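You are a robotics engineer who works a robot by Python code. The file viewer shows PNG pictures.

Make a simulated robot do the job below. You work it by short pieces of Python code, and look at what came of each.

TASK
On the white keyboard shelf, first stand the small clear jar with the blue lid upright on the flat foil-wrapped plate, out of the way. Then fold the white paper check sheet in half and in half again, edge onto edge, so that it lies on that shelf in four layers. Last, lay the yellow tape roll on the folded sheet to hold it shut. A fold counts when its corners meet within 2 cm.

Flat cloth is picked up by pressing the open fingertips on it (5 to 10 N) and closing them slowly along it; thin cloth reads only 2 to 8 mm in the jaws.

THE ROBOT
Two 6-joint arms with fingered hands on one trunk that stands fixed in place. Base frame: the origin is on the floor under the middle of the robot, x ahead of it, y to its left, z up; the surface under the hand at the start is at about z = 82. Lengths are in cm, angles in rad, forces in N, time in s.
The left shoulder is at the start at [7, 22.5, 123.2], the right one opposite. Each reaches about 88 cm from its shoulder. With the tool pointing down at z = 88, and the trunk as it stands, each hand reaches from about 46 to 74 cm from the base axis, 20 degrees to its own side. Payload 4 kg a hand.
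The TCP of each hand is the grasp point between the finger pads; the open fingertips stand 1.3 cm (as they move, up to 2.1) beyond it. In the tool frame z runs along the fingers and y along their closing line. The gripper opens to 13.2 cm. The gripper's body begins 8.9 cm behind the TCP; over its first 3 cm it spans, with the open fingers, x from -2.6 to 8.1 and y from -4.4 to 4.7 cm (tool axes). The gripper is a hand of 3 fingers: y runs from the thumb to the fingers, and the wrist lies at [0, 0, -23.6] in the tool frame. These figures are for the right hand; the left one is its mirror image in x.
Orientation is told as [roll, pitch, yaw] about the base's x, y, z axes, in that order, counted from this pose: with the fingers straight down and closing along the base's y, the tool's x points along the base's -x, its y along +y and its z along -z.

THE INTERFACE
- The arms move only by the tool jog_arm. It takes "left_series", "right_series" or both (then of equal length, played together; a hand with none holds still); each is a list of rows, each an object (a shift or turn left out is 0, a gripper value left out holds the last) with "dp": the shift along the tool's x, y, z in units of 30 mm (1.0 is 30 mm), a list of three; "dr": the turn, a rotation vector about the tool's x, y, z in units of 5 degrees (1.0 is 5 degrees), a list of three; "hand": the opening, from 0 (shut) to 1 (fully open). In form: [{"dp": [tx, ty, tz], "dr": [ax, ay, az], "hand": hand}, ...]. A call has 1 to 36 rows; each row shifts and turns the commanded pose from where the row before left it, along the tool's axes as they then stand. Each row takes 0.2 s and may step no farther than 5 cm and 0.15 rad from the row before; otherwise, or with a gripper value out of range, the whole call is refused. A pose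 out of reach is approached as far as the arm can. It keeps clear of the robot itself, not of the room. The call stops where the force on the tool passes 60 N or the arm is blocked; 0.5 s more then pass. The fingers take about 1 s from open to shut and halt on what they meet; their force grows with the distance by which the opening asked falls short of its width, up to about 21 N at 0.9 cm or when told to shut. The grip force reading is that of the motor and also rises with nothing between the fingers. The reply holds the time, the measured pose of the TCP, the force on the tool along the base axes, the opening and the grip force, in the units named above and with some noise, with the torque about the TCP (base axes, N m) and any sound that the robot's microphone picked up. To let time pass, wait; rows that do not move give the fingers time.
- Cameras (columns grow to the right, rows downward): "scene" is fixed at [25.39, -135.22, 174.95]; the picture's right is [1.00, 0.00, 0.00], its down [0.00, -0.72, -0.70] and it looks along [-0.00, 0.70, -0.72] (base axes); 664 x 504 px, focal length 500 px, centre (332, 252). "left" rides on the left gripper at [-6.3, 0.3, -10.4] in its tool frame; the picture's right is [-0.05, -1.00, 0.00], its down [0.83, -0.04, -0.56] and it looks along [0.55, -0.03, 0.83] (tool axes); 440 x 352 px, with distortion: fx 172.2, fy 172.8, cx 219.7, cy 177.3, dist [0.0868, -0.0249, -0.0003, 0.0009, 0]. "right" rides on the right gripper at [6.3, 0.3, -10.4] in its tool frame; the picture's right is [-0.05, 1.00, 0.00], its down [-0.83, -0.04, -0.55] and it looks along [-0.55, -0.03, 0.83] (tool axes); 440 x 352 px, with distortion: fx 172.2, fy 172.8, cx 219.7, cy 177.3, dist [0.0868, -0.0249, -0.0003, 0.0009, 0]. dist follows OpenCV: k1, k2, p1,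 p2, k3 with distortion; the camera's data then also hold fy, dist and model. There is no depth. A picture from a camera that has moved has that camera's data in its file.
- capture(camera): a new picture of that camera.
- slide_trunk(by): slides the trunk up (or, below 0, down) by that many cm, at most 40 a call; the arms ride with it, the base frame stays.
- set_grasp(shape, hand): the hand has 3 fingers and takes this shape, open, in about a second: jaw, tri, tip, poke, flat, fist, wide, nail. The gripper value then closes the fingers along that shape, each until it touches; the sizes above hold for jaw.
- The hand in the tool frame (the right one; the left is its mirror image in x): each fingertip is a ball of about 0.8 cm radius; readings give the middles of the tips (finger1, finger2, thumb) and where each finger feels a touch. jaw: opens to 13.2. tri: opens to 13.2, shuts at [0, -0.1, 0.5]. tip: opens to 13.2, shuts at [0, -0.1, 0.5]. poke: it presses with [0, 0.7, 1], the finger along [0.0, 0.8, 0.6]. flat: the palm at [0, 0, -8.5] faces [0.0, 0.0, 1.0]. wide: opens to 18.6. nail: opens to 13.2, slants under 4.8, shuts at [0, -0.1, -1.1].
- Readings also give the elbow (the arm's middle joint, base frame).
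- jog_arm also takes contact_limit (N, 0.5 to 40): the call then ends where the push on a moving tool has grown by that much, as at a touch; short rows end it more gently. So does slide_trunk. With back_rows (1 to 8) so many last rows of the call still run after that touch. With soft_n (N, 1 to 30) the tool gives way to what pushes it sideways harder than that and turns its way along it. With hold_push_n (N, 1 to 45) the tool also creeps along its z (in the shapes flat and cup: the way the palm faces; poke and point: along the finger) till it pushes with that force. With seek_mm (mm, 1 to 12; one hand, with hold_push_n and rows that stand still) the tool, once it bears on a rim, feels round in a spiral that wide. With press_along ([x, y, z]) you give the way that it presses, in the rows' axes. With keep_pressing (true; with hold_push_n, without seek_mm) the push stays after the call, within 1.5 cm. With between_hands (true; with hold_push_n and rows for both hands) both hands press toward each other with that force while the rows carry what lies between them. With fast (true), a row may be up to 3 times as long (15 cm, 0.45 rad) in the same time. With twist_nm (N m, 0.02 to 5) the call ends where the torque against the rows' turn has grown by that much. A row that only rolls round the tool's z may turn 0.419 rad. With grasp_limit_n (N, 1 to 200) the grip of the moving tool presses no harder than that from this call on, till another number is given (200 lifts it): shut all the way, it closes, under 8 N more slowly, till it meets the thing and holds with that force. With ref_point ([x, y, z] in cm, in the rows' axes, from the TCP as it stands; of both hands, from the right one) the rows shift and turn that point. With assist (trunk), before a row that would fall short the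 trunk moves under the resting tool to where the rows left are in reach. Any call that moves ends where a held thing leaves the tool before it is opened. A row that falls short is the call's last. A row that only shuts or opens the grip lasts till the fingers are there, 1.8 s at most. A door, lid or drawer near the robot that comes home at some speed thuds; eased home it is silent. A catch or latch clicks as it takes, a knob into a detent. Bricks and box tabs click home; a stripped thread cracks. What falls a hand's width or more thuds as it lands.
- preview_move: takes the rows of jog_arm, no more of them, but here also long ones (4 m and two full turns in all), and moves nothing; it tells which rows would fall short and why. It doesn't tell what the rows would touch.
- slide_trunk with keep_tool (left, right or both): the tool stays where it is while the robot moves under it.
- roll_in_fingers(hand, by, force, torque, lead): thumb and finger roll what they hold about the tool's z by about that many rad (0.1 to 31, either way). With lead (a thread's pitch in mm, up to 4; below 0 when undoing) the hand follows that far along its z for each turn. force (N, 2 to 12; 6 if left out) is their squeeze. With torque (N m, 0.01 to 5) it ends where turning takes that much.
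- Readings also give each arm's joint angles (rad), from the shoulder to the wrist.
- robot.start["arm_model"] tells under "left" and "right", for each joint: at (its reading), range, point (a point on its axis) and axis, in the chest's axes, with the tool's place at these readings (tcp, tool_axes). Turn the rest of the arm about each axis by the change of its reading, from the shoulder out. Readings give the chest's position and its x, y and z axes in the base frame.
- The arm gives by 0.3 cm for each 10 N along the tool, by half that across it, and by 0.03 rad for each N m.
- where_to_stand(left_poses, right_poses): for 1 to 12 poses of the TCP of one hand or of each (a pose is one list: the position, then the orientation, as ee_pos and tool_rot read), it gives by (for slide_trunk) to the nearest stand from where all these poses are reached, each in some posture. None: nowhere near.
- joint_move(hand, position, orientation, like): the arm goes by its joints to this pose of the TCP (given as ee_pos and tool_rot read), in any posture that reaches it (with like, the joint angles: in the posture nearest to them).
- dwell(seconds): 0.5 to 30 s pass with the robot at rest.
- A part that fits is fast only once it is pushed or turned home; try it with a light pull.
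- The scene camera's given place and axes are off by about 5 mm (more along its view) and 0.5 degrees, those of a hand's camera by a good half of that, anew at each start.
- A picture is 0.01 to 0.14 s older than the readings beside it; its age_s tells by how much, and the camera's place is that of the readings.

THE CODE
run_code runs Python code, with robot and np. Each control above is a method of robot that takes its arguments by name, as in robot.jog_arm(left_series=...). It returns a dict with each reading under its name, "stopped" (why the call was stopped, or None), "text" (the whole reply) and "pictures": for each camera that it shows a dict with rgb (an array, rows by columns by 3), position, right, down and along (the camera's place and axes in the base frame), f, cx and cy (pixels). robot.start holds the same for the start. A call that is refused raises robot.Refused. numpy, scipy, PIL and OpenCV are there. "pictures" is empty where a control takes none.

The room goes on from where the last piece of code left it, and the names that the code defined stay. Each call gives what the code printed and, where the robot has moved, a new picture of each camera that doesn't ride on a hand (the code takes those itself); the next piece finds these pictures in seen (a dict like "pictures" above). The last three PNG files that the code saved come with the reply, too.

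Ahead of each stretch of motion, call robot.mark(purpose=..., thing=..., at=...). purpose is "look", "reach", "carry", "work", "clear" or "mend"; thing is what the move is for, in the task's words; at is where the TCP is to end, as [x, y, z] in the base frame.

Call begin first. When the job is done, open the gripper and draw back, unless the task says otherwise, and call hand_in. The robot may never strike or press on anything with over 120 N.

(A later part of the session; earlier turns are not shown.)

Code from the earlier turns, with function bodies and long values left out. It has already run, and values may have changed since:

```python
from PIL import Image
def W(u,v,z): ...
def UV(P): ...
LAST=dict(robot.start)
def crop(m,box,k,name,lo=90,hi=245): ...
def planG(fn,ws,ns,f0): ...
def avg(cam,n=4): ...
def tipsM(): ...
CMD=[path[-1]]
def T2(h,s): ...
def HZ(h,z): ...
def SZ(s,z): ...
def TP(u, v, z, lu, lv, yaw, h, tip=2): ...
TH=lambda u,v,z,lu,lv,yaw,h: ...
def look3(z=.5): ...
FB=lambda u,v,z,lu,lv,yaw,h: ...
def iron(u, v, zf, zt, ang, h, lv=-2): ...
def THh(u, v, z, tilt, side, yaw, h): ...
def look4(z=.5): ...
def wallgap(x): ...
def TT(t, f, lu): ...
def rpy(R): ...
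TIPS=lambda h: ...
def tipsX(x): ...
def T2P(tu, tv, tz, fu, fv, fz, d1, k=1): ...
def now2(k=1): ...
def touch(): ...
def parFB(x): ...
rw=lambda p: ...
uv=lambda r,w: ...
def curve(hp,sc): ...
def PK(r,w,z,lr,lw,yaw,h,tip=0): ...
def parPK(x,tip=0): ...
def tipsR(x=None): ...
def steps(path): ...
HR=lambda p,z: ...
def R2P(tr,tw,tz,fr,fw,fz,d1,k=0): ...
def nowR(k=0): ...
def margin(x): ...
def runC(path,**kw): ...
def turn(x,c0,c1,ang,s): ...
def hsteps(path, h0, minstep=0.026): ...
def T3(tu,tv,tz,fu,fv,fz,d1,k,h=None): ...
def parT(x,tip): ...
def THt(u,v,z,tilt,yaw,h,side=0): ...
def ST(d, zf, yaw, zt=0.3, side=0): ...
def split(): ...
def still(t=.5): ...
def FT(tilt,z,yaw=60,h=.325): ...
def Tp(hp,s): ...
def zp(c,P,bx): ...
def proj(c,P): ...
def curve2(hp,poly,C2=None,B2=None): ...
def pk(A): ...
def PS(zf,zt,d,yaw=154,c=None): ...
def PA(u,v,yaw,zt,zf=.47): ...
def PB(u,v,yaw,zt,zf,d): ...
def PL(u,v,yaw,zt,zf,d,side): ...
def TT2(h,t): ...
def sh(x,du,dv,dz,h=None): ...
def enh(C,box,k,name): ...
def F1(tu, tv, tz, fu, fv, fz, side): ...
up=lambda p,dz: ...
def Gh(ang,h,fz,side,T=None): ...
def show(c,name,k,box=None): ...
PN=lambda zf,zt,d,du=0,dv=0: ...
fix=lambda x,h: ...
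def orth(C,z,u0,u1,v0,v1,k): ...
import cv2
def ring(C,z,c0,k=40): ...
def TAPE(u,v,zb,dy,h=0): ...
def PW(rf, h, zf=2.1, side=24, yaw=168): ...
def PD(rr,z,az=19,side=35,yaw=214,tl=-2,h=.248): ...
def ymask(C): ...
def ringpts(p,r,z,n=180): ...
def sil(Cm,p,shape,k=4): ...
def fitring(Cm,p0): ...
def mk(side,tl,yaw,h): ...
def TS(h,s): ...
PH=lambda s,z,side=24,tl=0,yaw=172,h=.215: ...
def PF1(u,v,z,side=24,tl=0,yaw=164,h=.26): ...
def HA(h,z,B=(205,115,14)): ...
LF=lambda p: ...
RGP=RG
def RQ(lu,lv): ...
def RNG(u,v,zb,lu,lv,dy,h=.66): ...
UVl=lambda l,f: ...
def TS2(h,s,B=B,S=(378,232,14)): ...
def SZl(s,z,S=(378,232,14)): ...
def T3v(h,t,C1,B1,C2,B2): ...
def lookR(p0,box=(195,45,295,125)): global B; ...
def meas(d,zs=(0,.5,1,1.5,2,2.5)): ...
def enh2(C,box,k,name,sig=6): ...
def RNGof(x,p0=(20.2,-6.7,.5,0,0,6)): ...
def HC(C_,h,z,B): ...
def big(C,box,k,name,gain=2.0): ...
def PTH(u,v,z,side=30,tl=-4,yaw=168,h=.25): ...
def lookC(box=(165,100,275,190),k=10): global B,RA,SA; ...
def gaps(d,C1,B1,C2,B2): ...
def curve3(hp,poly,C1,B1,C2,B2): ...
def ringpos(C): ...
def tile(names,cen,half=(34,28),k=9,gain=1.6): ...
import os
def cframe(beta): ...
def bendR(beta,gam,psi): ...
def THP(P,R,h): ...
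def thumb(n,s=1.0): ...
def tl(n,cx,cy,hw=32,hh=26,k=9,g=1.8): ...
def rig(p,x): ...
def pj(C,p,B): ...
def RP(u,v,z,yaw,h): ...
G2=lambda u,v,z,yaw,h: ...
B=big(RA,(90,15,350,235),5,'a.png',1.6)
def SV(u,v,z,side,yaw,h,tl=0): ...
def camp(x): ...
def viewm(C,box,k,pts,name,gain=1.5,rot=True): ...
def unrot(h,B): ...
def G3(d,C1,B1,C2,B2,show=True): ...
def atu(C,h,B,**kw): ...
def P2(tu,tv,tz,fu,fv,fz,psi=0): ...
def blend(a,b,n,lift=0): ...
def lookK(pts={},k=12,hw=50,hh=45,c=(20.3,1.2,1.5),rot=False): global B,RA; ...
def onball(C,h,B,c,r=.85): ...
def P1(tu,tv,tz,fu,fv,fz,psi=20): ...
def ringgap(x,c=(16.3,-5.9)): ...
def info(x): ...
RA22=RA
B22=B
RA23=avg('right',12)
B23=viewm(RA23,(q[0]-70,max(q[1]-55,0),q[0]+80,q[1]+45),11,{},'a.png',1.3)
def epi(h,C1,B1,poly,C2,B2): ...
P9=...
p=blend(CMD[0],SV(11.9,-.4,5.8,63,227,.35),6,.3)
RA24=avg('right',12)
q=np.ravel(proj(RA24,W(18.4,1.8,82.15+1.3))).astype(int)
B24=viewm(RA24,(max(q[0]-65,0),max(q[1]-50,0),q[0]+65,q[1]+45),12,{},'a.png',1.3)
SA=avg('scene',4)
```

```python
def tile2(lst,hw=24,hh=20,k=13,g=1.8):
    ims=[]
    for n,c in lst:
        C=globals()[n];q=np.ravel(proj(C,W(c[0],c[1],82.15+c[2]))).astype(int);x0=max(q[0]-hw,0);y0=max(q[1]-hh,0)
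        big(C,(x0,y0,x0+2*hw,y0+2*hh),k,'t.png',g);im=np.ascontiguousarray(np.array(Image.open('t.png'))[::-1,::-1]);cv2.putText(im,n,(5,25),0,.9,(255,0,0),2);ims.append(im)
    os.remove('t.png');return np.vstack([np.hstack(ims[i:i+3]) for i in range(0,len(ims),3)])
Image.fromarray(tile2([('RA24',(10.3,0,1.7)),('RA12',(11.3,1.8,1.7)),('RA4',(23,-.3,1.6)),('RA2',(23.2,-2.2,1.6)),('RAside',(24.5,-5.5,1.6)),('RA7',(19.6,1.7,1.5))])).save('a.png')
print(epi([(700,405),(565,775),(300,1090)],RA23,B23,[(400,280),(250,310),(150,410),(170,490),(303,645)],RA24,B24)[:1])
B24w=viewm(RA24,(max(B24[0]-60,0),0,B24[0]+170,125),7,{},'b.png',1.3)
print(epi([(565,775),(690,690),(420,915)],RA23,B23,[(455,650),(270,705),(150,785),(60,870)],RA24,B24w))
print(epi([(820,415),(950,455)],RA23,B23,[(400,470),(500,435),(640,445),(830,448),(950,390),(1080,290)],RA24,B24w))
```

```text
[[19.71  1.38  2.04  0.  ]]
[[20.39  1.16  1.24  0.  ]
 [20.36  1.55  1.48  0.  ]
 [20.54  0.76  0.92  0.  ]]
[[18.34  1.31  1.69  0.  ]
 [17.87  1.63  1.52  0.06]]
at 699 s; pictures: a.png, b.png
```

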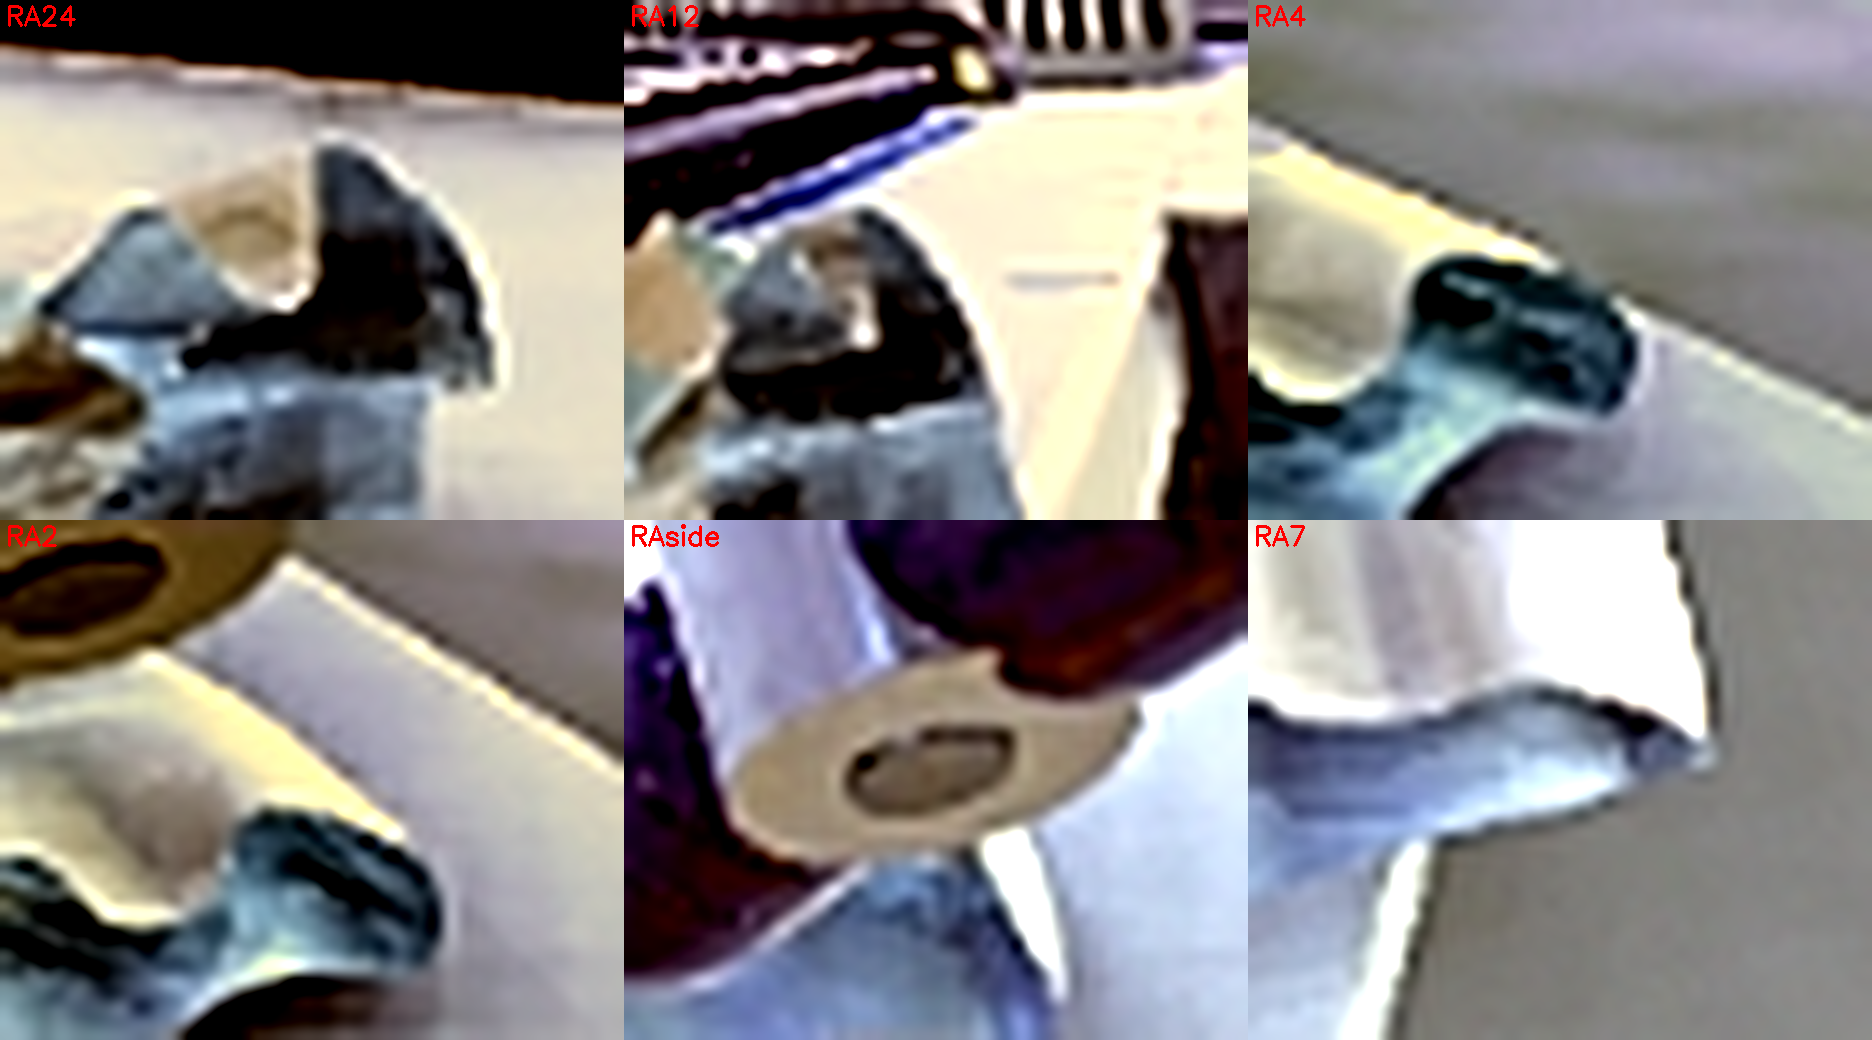

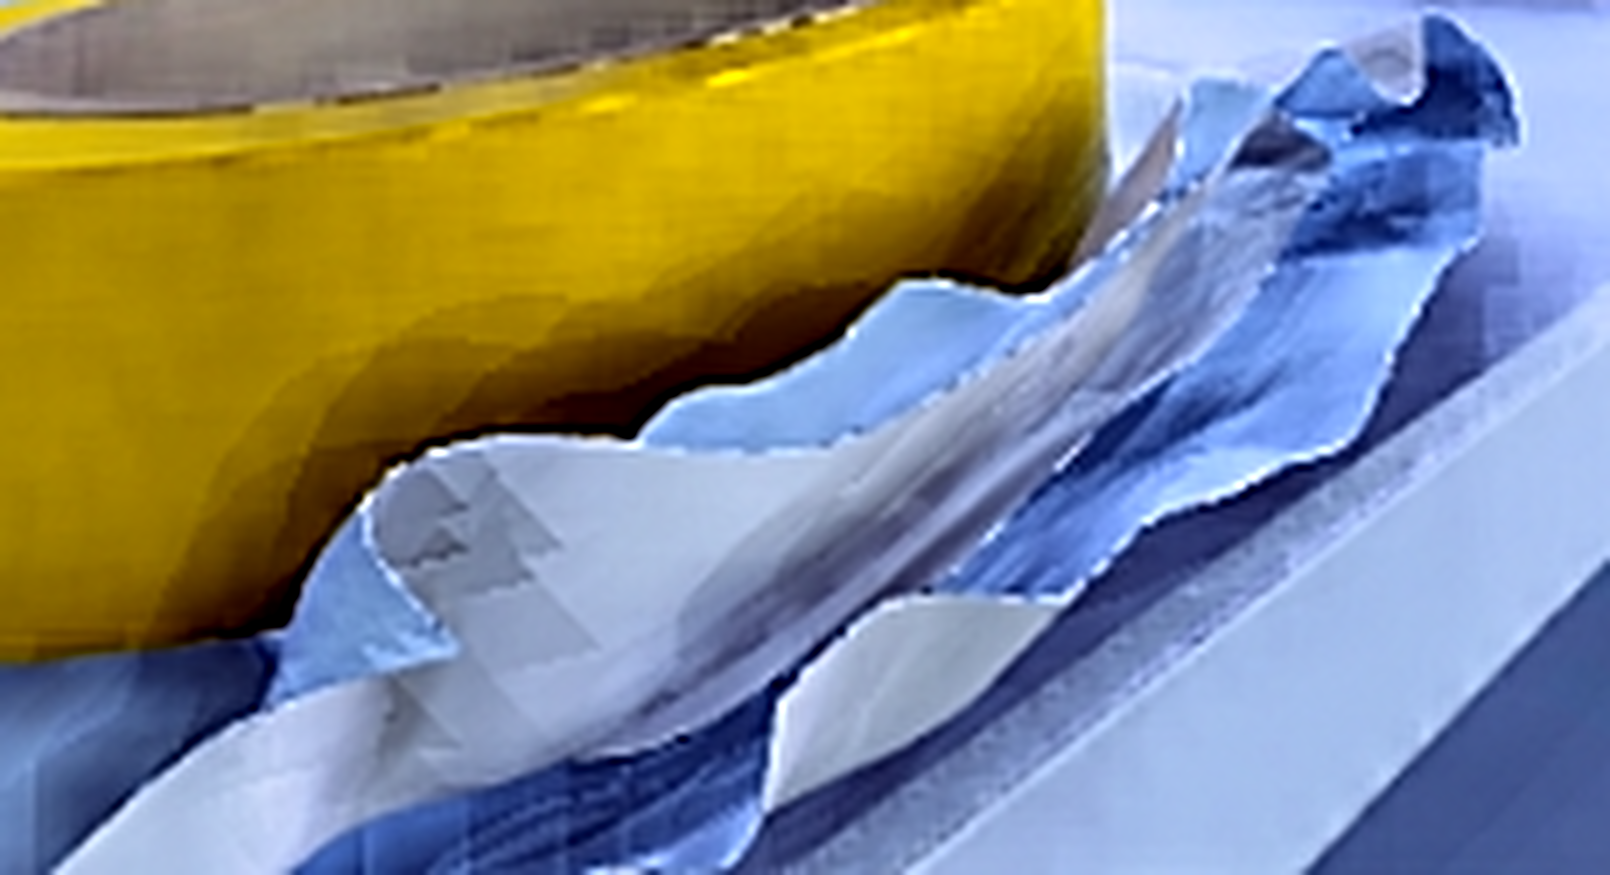

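```python
robot.mark(purpose="mend",thing="folded check sheet with the tape roll: draw back from the shelf's edge",at=[float(x) for x in W(16.9,-10.6,82.15+3.7)])
xa=FB(16.9,-5.6,6.0,0,0,70,.1)
p=blend(CMD[0],xa,24,1.8)
p2=planG(FB,[(16.9,-6.0,3.9,0,0,69,.1),(16.9,-7.0,3.7,0,0,68,.1),(16.9,-10.2,3.7,0,0,68,.1),(16.9,-10.6,3.7,0,0,68,.1)],[3,3,8,2],(16.9,-5.6,6.0,0,0,70,.1))
print(steps(p),min(margin(x)[0] for x in p+p2),min(ringgap(x,(16.8,-5.25)) for x in p),min(wallgap(x) for x in p2),camp(p2[-1]),tipsX(p2[-1]).round(2))
r=runC(p);r=runC(p2+[p2[-1]])
RA=avg('right',6);SA=avg('scene',3)
Image.fromarray(cv2.resize(RA['m'].astype(np.uint8),None,fx=2.5,fy=2.5,interpolation=cv2.INTER_LANCZOS4)).save('a.png')
crop(SA['m'],(375,215,475,300),11,'b.png',60,255)
print(fitring(RA,np.array([16.8,-8.7,1.1,0,0])))
```

```text
0.146 0.43 0.4 8.46 [ 14.3 -16.3  14.1] [[ 15.09 -11.18   3.18]
 [ 16.    -8.92   3.18]
 [ 18.36 -11.19   3.28]]
t 704.6 stop None w 1.21 gf 0.0 q [2.473, 0.965, 0.0, 1.787, 2.004, 0.77, -0.18]
[[15.51, -6.65, 5.69], [16.4, -4.43, 5.72], [17.76, -6.22, 5.92]] ('F uvz', array([-0.4,  0.4, -0.9]), 'M uvz', array([0.01, 0.03, 0.03])) mean None touch None
t 708.3 stop None w 1.21 gf 0.0 q [2.272, 0.845, 0.0, 1.546, 2.318, 0.696, -0.433]
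[[14.86, -11.48, 3.36], [15.86, -9.25, 3.32], [18.14, -11.45, 3.45]] ('F uvz', array([ 0.2, -0.4,  0.3]), 'M uvz', array([0.01, 0.01, 0.02])) mean None touch None
(array([16.48, -9.39,  1.03,  2.45,  4.76]), 264)
at 708 s; pictures: scene, a.png, b.png
```

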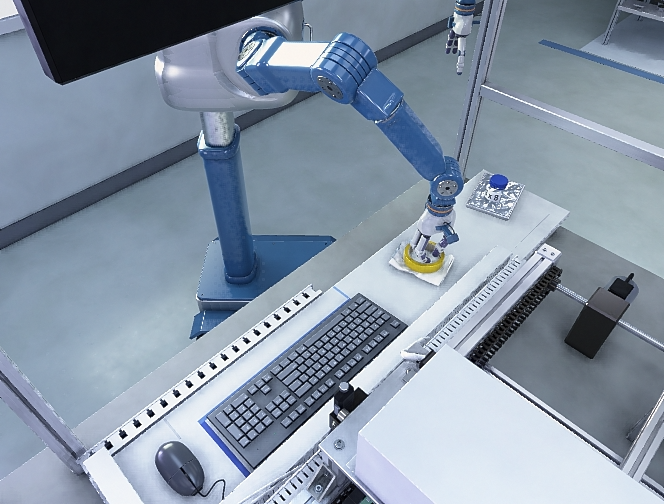

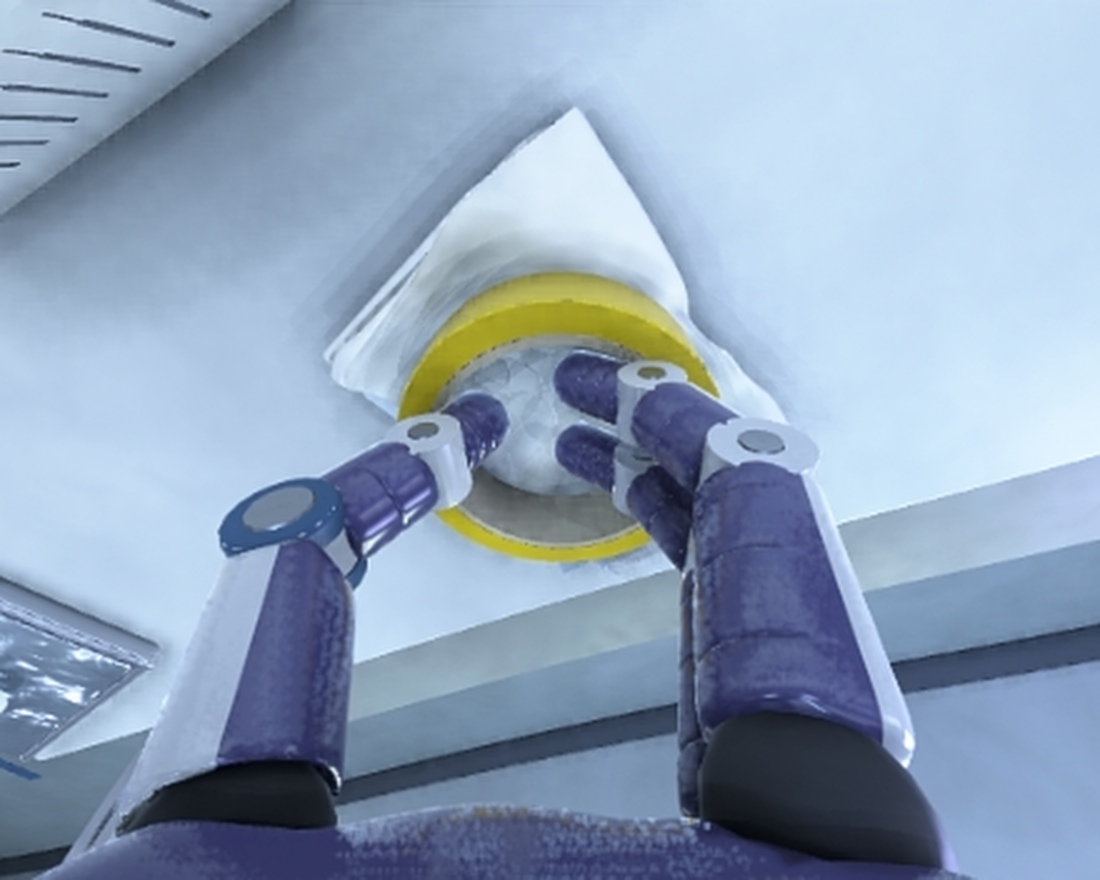

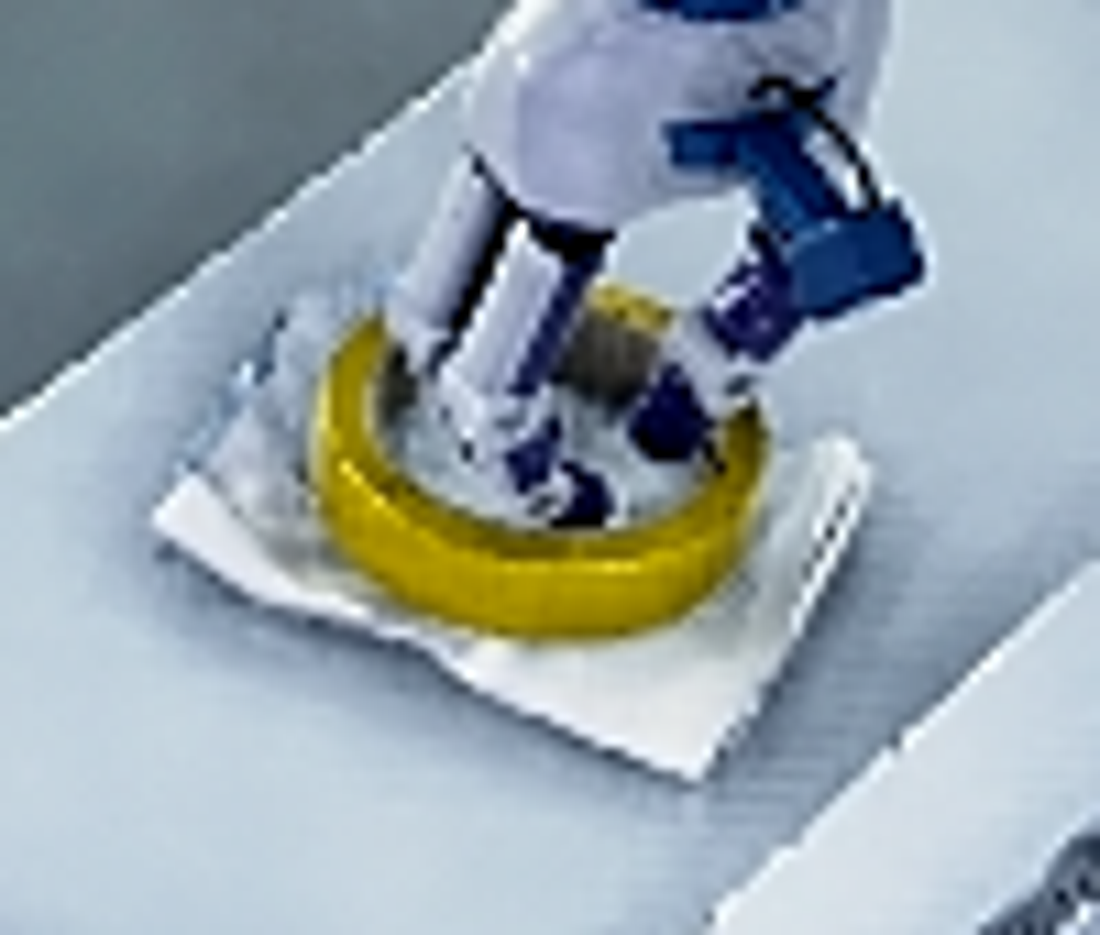

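```python
RA25=RA
robot.mark(purpose="mend",thing="top half of the folded check sheet: square it",at=[float(x) for x in W(18.6,-2.8,82.15+5.0)])
V0=(21.5,-4.3,4.7,15.8,-1.3,4.7,5)
xa=P1(*V0);info(xa)
p=blend(CMD[0],sh(CMD[0],0,.6,2.4),3)+blend(sh(CMD[0],0,.6,2.4),xa,8,.4)
r=runC(p+[p[-1]])
lookK(c=(17.5,-3.2,1.2),hw=85,hh=65,k=8)
print(fitring(RA,np.array([16.6,-9.1,1.1,0,0])),UV(np.array(RA['position']))-[0,0,82.15])
```

```text
(0.55, 2.17) 0.349 [[15.8, -1.3, 4.7], [17.32, 0.6, 4.91], [21.5, -4.3, 4.7]] cam [14.5 -7.9 15. ] wrist [-0.03 -0.09  1.  ] ring 0.36
t 711.0 stop None w 4.43 gf 0.1 q [2.433, 0.911, 0.0, 1.813, 2.157, 0.73, 0.079]
[[15.56, -1.52, 4.72], [17.12, 0.43, 5.05], [21.23, -4.46, 4.78]] ('F uvz', array([ 1.1,  0.1, -0.2]), 'M uvz', array([ 0.01, -0.01, -0.02])) mean None touch None
(array([16.29, -9.46,  1.03,  3.67, -1.  ]), 538) [13.49 -8.13 15.23]
at 711 s; pictures: scene, a.png
```

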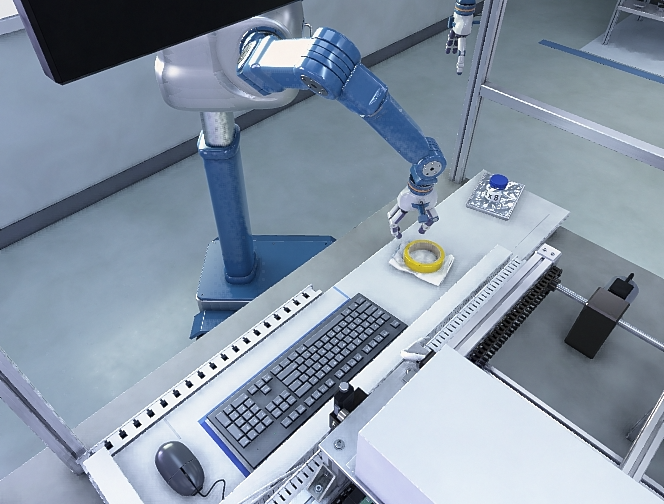

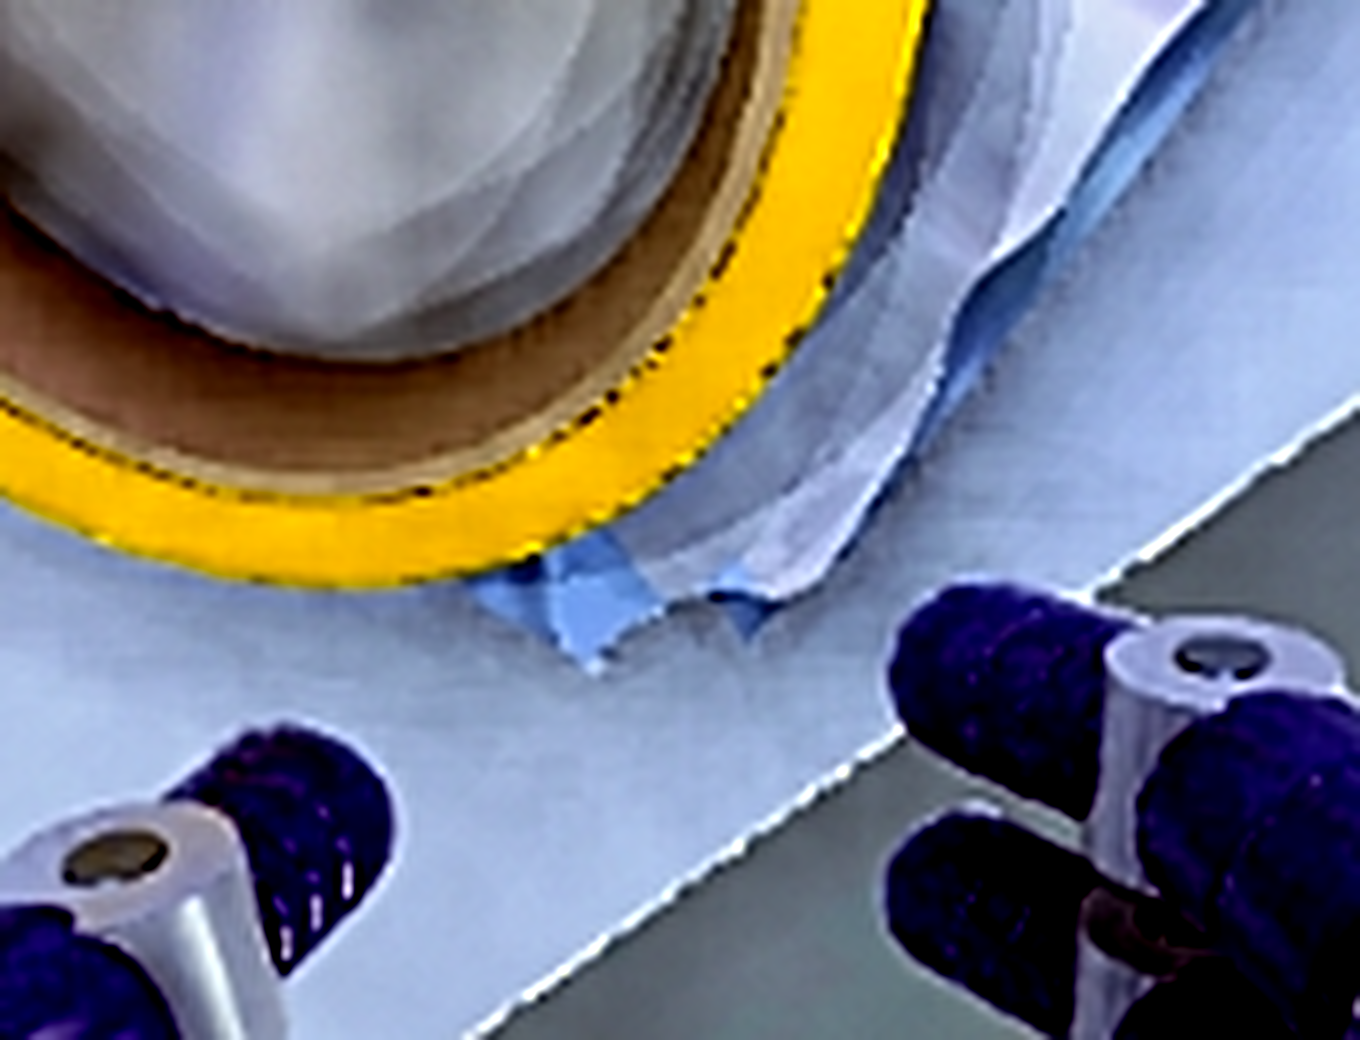

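```python
RA26=RA;B26=B
print([pj(RA,t,B[:3]).round() for t in tipsM()])
for n,h,zs in (('A',(752,640),(1.3,)),('V1',(595,675),(2.1,)),('Da',(810,590),(2.3,)),('D',(738,565),(1.95,)),('L4e',(900,470),(1.9,)),('L4e',(965,300),(1.3,)),('L4e',(1070,195),(2.0,)),('L1e',(965,395),(.4,.9)),('L1e',(1060,265),(.3,.8)),('L1e',(1200,85),(.5,1.)),('Q',(470,590),(.3,1.0)),('shelf',(1140,555),(0,)),('shelf',(740,850),(0,))): print(n,[(z,HC(RA,h,z,B[:3])) for z in zs])
# the same edges in the earlier low views
print('L1 edge',epi([(1280,595),(1250,530),(1225,445),(1175,345),(1120,245)],RA23,B23,[(1065,600),(1150,525),(1350,442),(1400,335),(1480,240),(1480,150),(1518,140)],RA24,B24w))
print('L3 rim',[atu(RA23,h,B23,z=z) for h,z in (((275,1095),.2),((400,940),.7))])
```

```text
[array([986., 694.]), array([971., 934.]), array([308., 850.])]
A [(1.3, [17.79, -1.75])]
V1 [(2.1, [19.08, -2.94])]
Da [(2.3, [16.68, -2.24])]
D [(1.95, [17.14, -2.81])]
L4e [(1.9, [15.31, -2.47])]
L4e [(1.3, [13.96, -3.14])]
L4e [(2.0, [12.79, -3.49])]
L1e [(0.4, [14.53, -2.02]), (0.9, [14.49, -2.23])]
L1e [(0.3, [13.1, -2.41]), (0.8, [13.12, -2.6])]
L1e [(0.5, [11.36, -2.93]), (1.0, [11.43, -3.11])]
Q [(0.3, [20.14, -4.02]), (1.0, [19.83, -4.21])]
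shelf [(0, [14.09, 1.11])]
shelf [(0, [20.41, 1.23])]
L1 edge [[17.15  2.68  0.92  0.05]
 [16.64  2.55  0.95  0.  ]
 [13.99  2.11  0.6   0.01]
 [12.32  1.64  0.74  0.01]
 [11.02  1.15  1.1   0.01]]
L3 rim [array([20.15,  0.  ,  0.2 ]), array([20.24,  0.51,  0.7 ])]
at 711 s; pictures: none, as the robot has not moved
```

```python
robot.mark(purpose="mend",thing="yellow tape roll: re-seat it on the folded sheet",at=[float(x) for x in W(16.5,-9.2,82.15+3.6)])
G3_=lambda u,v,z,yaw,h:RGP(u,v,z,0,0,yaw,h,8,2.0)
xa=G3_(16.55,-9.15,3.4,213,.86)
p=blend(CMD[0],xa,27,1.2)
print(steps(p),min(margin(x)[0] for x in p),min(ringgap(x,(16.5,-9.2)) for x in p),min(wallgap(x) for x in p))
r=runC(p+[p[-1]])
RA=avg('right',8);B=big(RA,(90,15,350,235),5,'a.png',1.6)
print(fitring(RA,np.array([16.5,-9.2,1.1,0,0])))
```

```text
0.13 0.35 1.23 4.9
t 716.6 stop None w 11.42 gf 0.1 q [2.358, 0.812, 0.0, 1.682, 2.042, 0.749, -2.658]
[[20.78, -14.17, 5.16], [18.89, -15.54, 5.54], [12.86, -3.85, 5.53]] ('F uvz', array([ 1.5, -0.5,  0.6]), 'M uvz', array([ 0.01, -0.01,  0.02])) mean None touch None
(array([16.47, -9.13,  0.94,  0.3 ,  0.83]), 269)
at 717 s; pictures: scene, a.png
```

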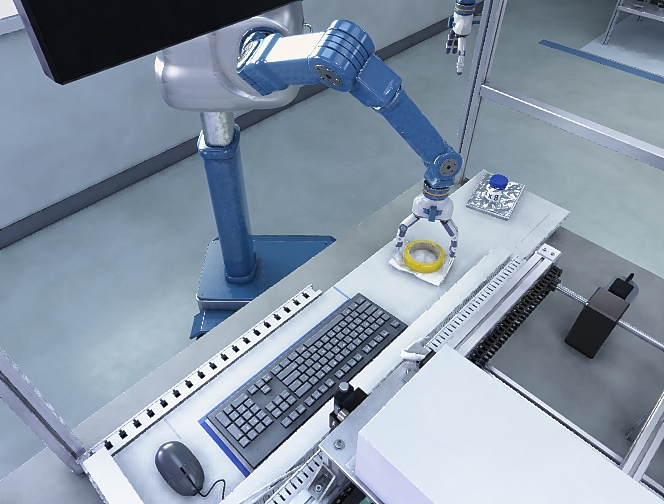

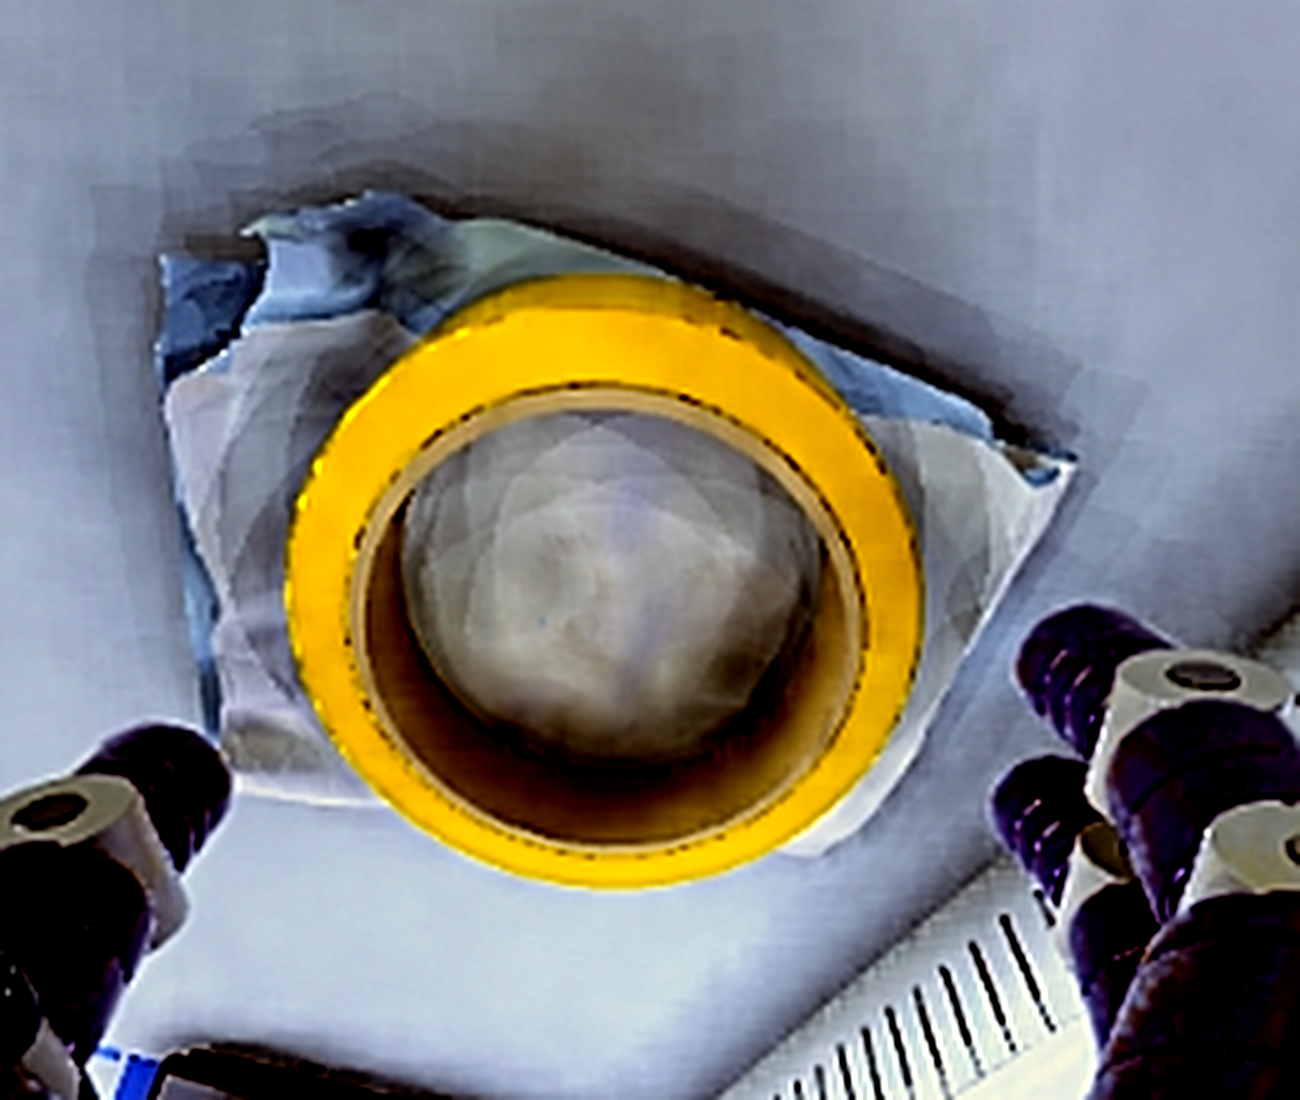

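```python
print(LAST['right_ee_pos'],LAST['right_tool_rot'],tipsM())
lookK(c=(18,-2,1.3),hw=70,hh=60,k=8)
print(fitring(RA,np.array([16.5,-9.15,1.15,0,0])))
from PIL import Image
Image.fromarray(RA['m'].clip(0,255).astype(np.uint8)).resize((1320,1056),Image.LANCZOS).save('b.png')
S=avg('scene',4)
q=np.ravel(proj(S,W(17,-8,83))).astype(int);print(q)
big(S,(q[0]-60,q[1]-45,q[0]+60,q[1]+45),8,'c.png',1.3)
```

```text
[48.65, -48.76, 88.05] [0.004, -0.138, -1.784] [[20.78, -14.17, 5.16], [18.89, -15.54, 5.54], [12.86, -3.85, 5.53]]
(array([16.46, -9.12,  0.95,  0.78,  0.79]), 272)
[421 256]
at 717 s; pictures: a.png, b.png, c.png
```

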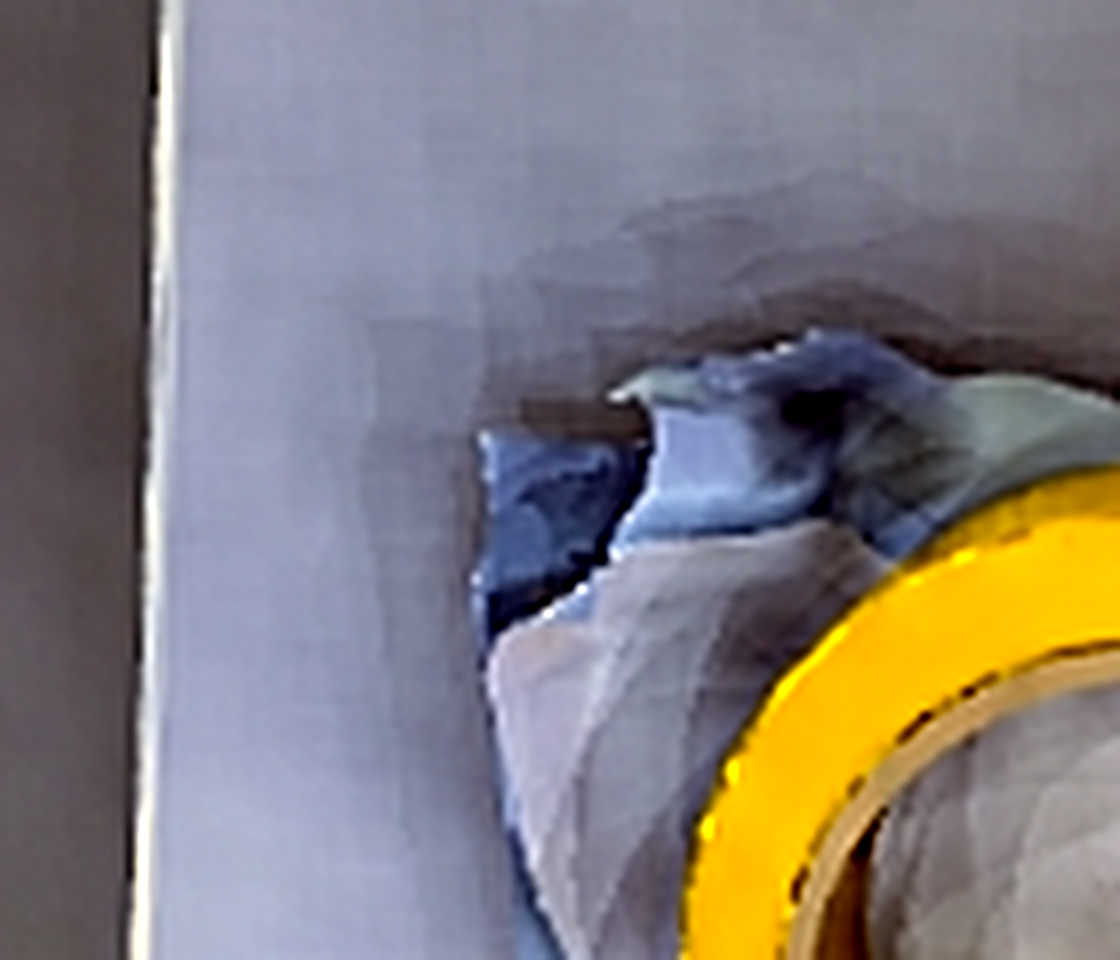

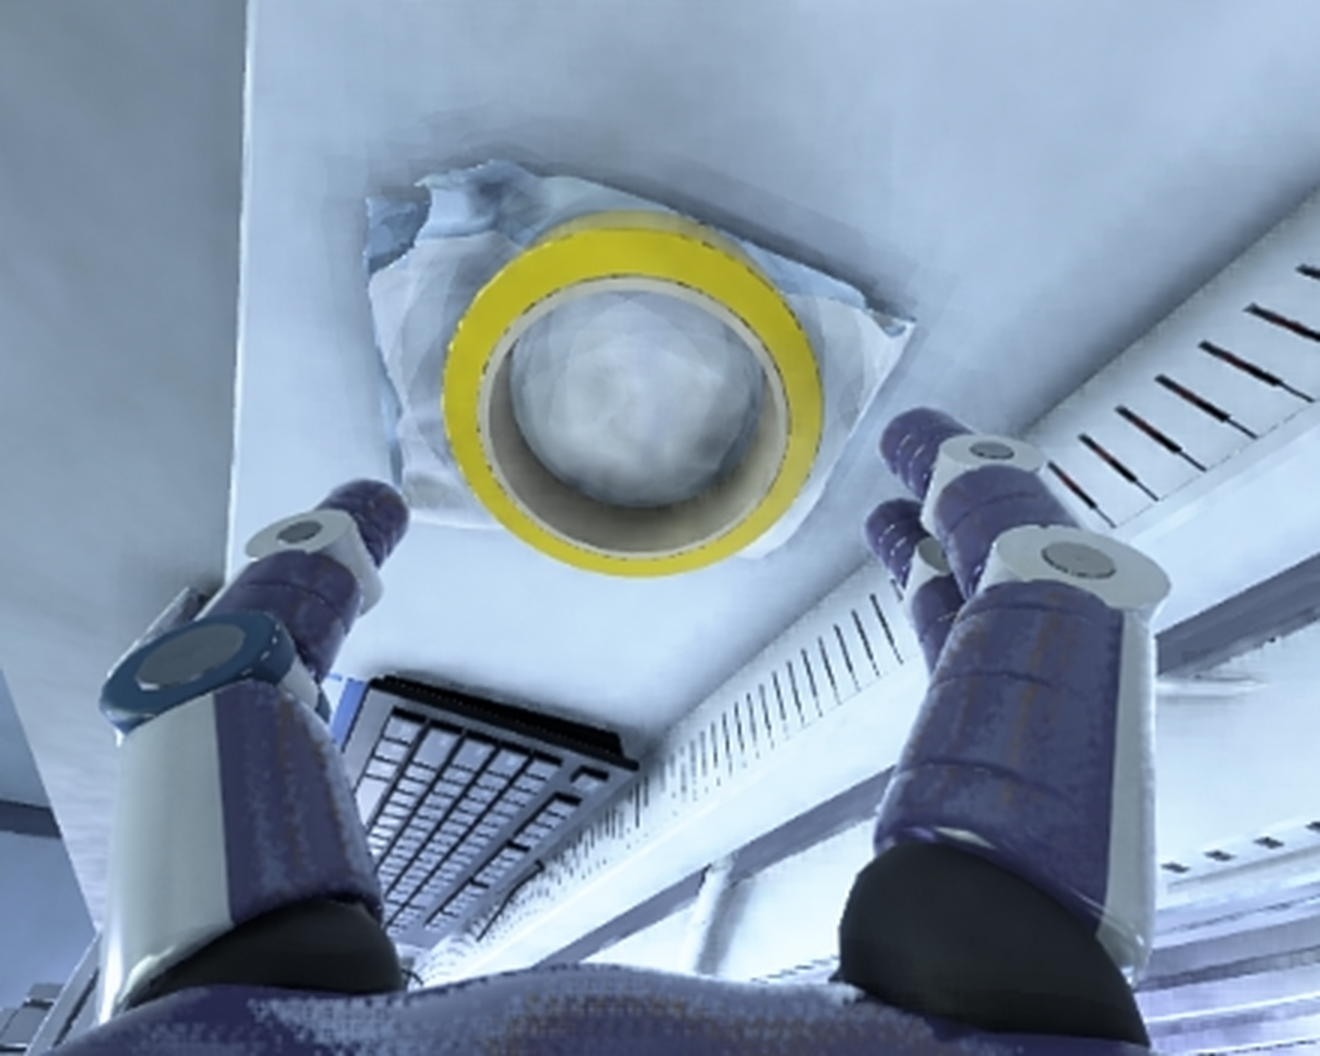

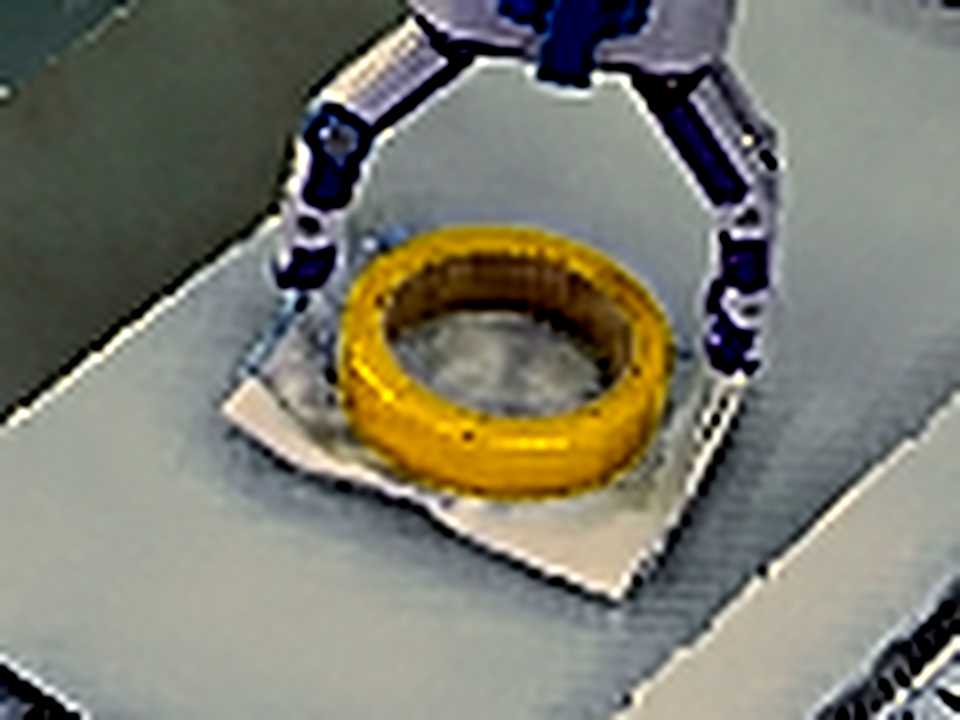

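```python
print('A',HC(RA,(482,432),1.2,B),'Dp',HC(RA,(612,397),1.45,B),'Da',HC(RA,(490,660),1.6,B))
BASE0=(RA,B)
path=planG(G3_,[(16.5,-9.15,1.12,213,.80),(16.5,-9.15,1.12,213,.78)],[5,1],(16.55,-9.15,3.4,213,.86))
for x in path: info(x)
robot.mark(purpose='reach',thing='yellow tape roll',at=path[-1][0].round(1).tolist())
r=runC(path,grasp_limit_n=4)
path=[G3_(16.5,-9.15,1.12,213,h) for h in (.74,.70,.66,.66)]
r=runC(path,grasp_limit_n=4)
lookK(c=(18,-2,1.3),hw=70,hh=60,k=8)
print(fitring(RA,np.array([16.5,-9.15,1.15,0,0])))
Image.fromarray(RA['m'].clip(0,255).astype(np.uint8)).resize((1320,1056),Image.LANCZOS).save('b.png')
```

```text
A [18.02, -1.3] Dp [18.92, -2.25] Da [16.34, -1.75]
(0.35, 2.05) 0.853 [[21.07, -13.94, 4.41], [19.05, -15.25, 4.75], [13.0, -3.7, 4.68]] cam [23.2 -5.2 14.5] wrist [0.12 0.08 0.99] ring 0.25
(0.35, 2.06) 0.843 [[21.02, -13.88, 3.78], [19.0, -15.2, 4.12], [13.03, -3.76, 4.05]] cam [23.2 -5.2 13.9] wrist [0.12 0.08 0.99] ring -0.38
(0.35, 2.06) 0.83 [[20.97, -13.81, 3.3], [18.94, -15.13, 3.64], [13.06, -3.83, 3.57]] cam [23.2 -5.2 13.4] wrist [0.12 0.08 0.99] ring -0.8
(0.35, 2.06) 0.816 [[20.91, -13.73, 3.0], [18.88, -15.05, 3.34], [13.11, -3.91, 3.27]] cam [23.2 -5.2 13.1] wrist [0.12 0.08 0.99] ring -0.8
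(0.35, 2.07) 0.8 [[20.85, -13.65, 2.9], [18.83, -14.96, 3.24], [13.16, -4.0, 3.17]] cam [23.2 -5.2 13. ] wrist [0.12 0.08 0.99] ring -0.8
(0.35, 2.07) 0.78 [[20.78, -13.53, 2.9], [18.75, -14.85, 3.24], [13.23, -4.11, 3.17]] cam [23.2 -5.2 13. ] wrist [0.12 0.08 0.99] ring -0.8
t 718.5 stop None w 10.33 gf 0.0 q [2.283, 0.785, 0.0, 1.662, 2.061, 0.684, -2.653]
[[20.57, -13.67, 3.04], [18.71, -15.09, 3.29], [13.09, -4.3, 3.22]] ('F uvz', array([-0.2,  0.5, -0.2]), 'M uvz', array([ 0.02, -0.01,  0.02])) mean None touch None
t 719.6 stop None w 9.35 gf 3.8 q [2.283, 0.785, 0.0, 1.662, 2.061, 0.684, -2.653]
[[20.39, -13.31, 3.05], [18.23, -14.55, 3.43], [13.25, -4.6, 3.28]] ('F uvz', array([-1.2, -0.8, -0.5]), 'M uvz', array([-0.01, -0.  ,  0.01])) mean [-0.18, 0.16, 0.06] touch [[1.07, 4.89, 0.54], [-0.98, 4.85, 0.43], [0.04, -4.94, 0.32]]
(array([16.69, -9.18,  0.92,  1.19,  1.7 ]), 285)
at 720 s; pictures: scene, a.png, b.png
```

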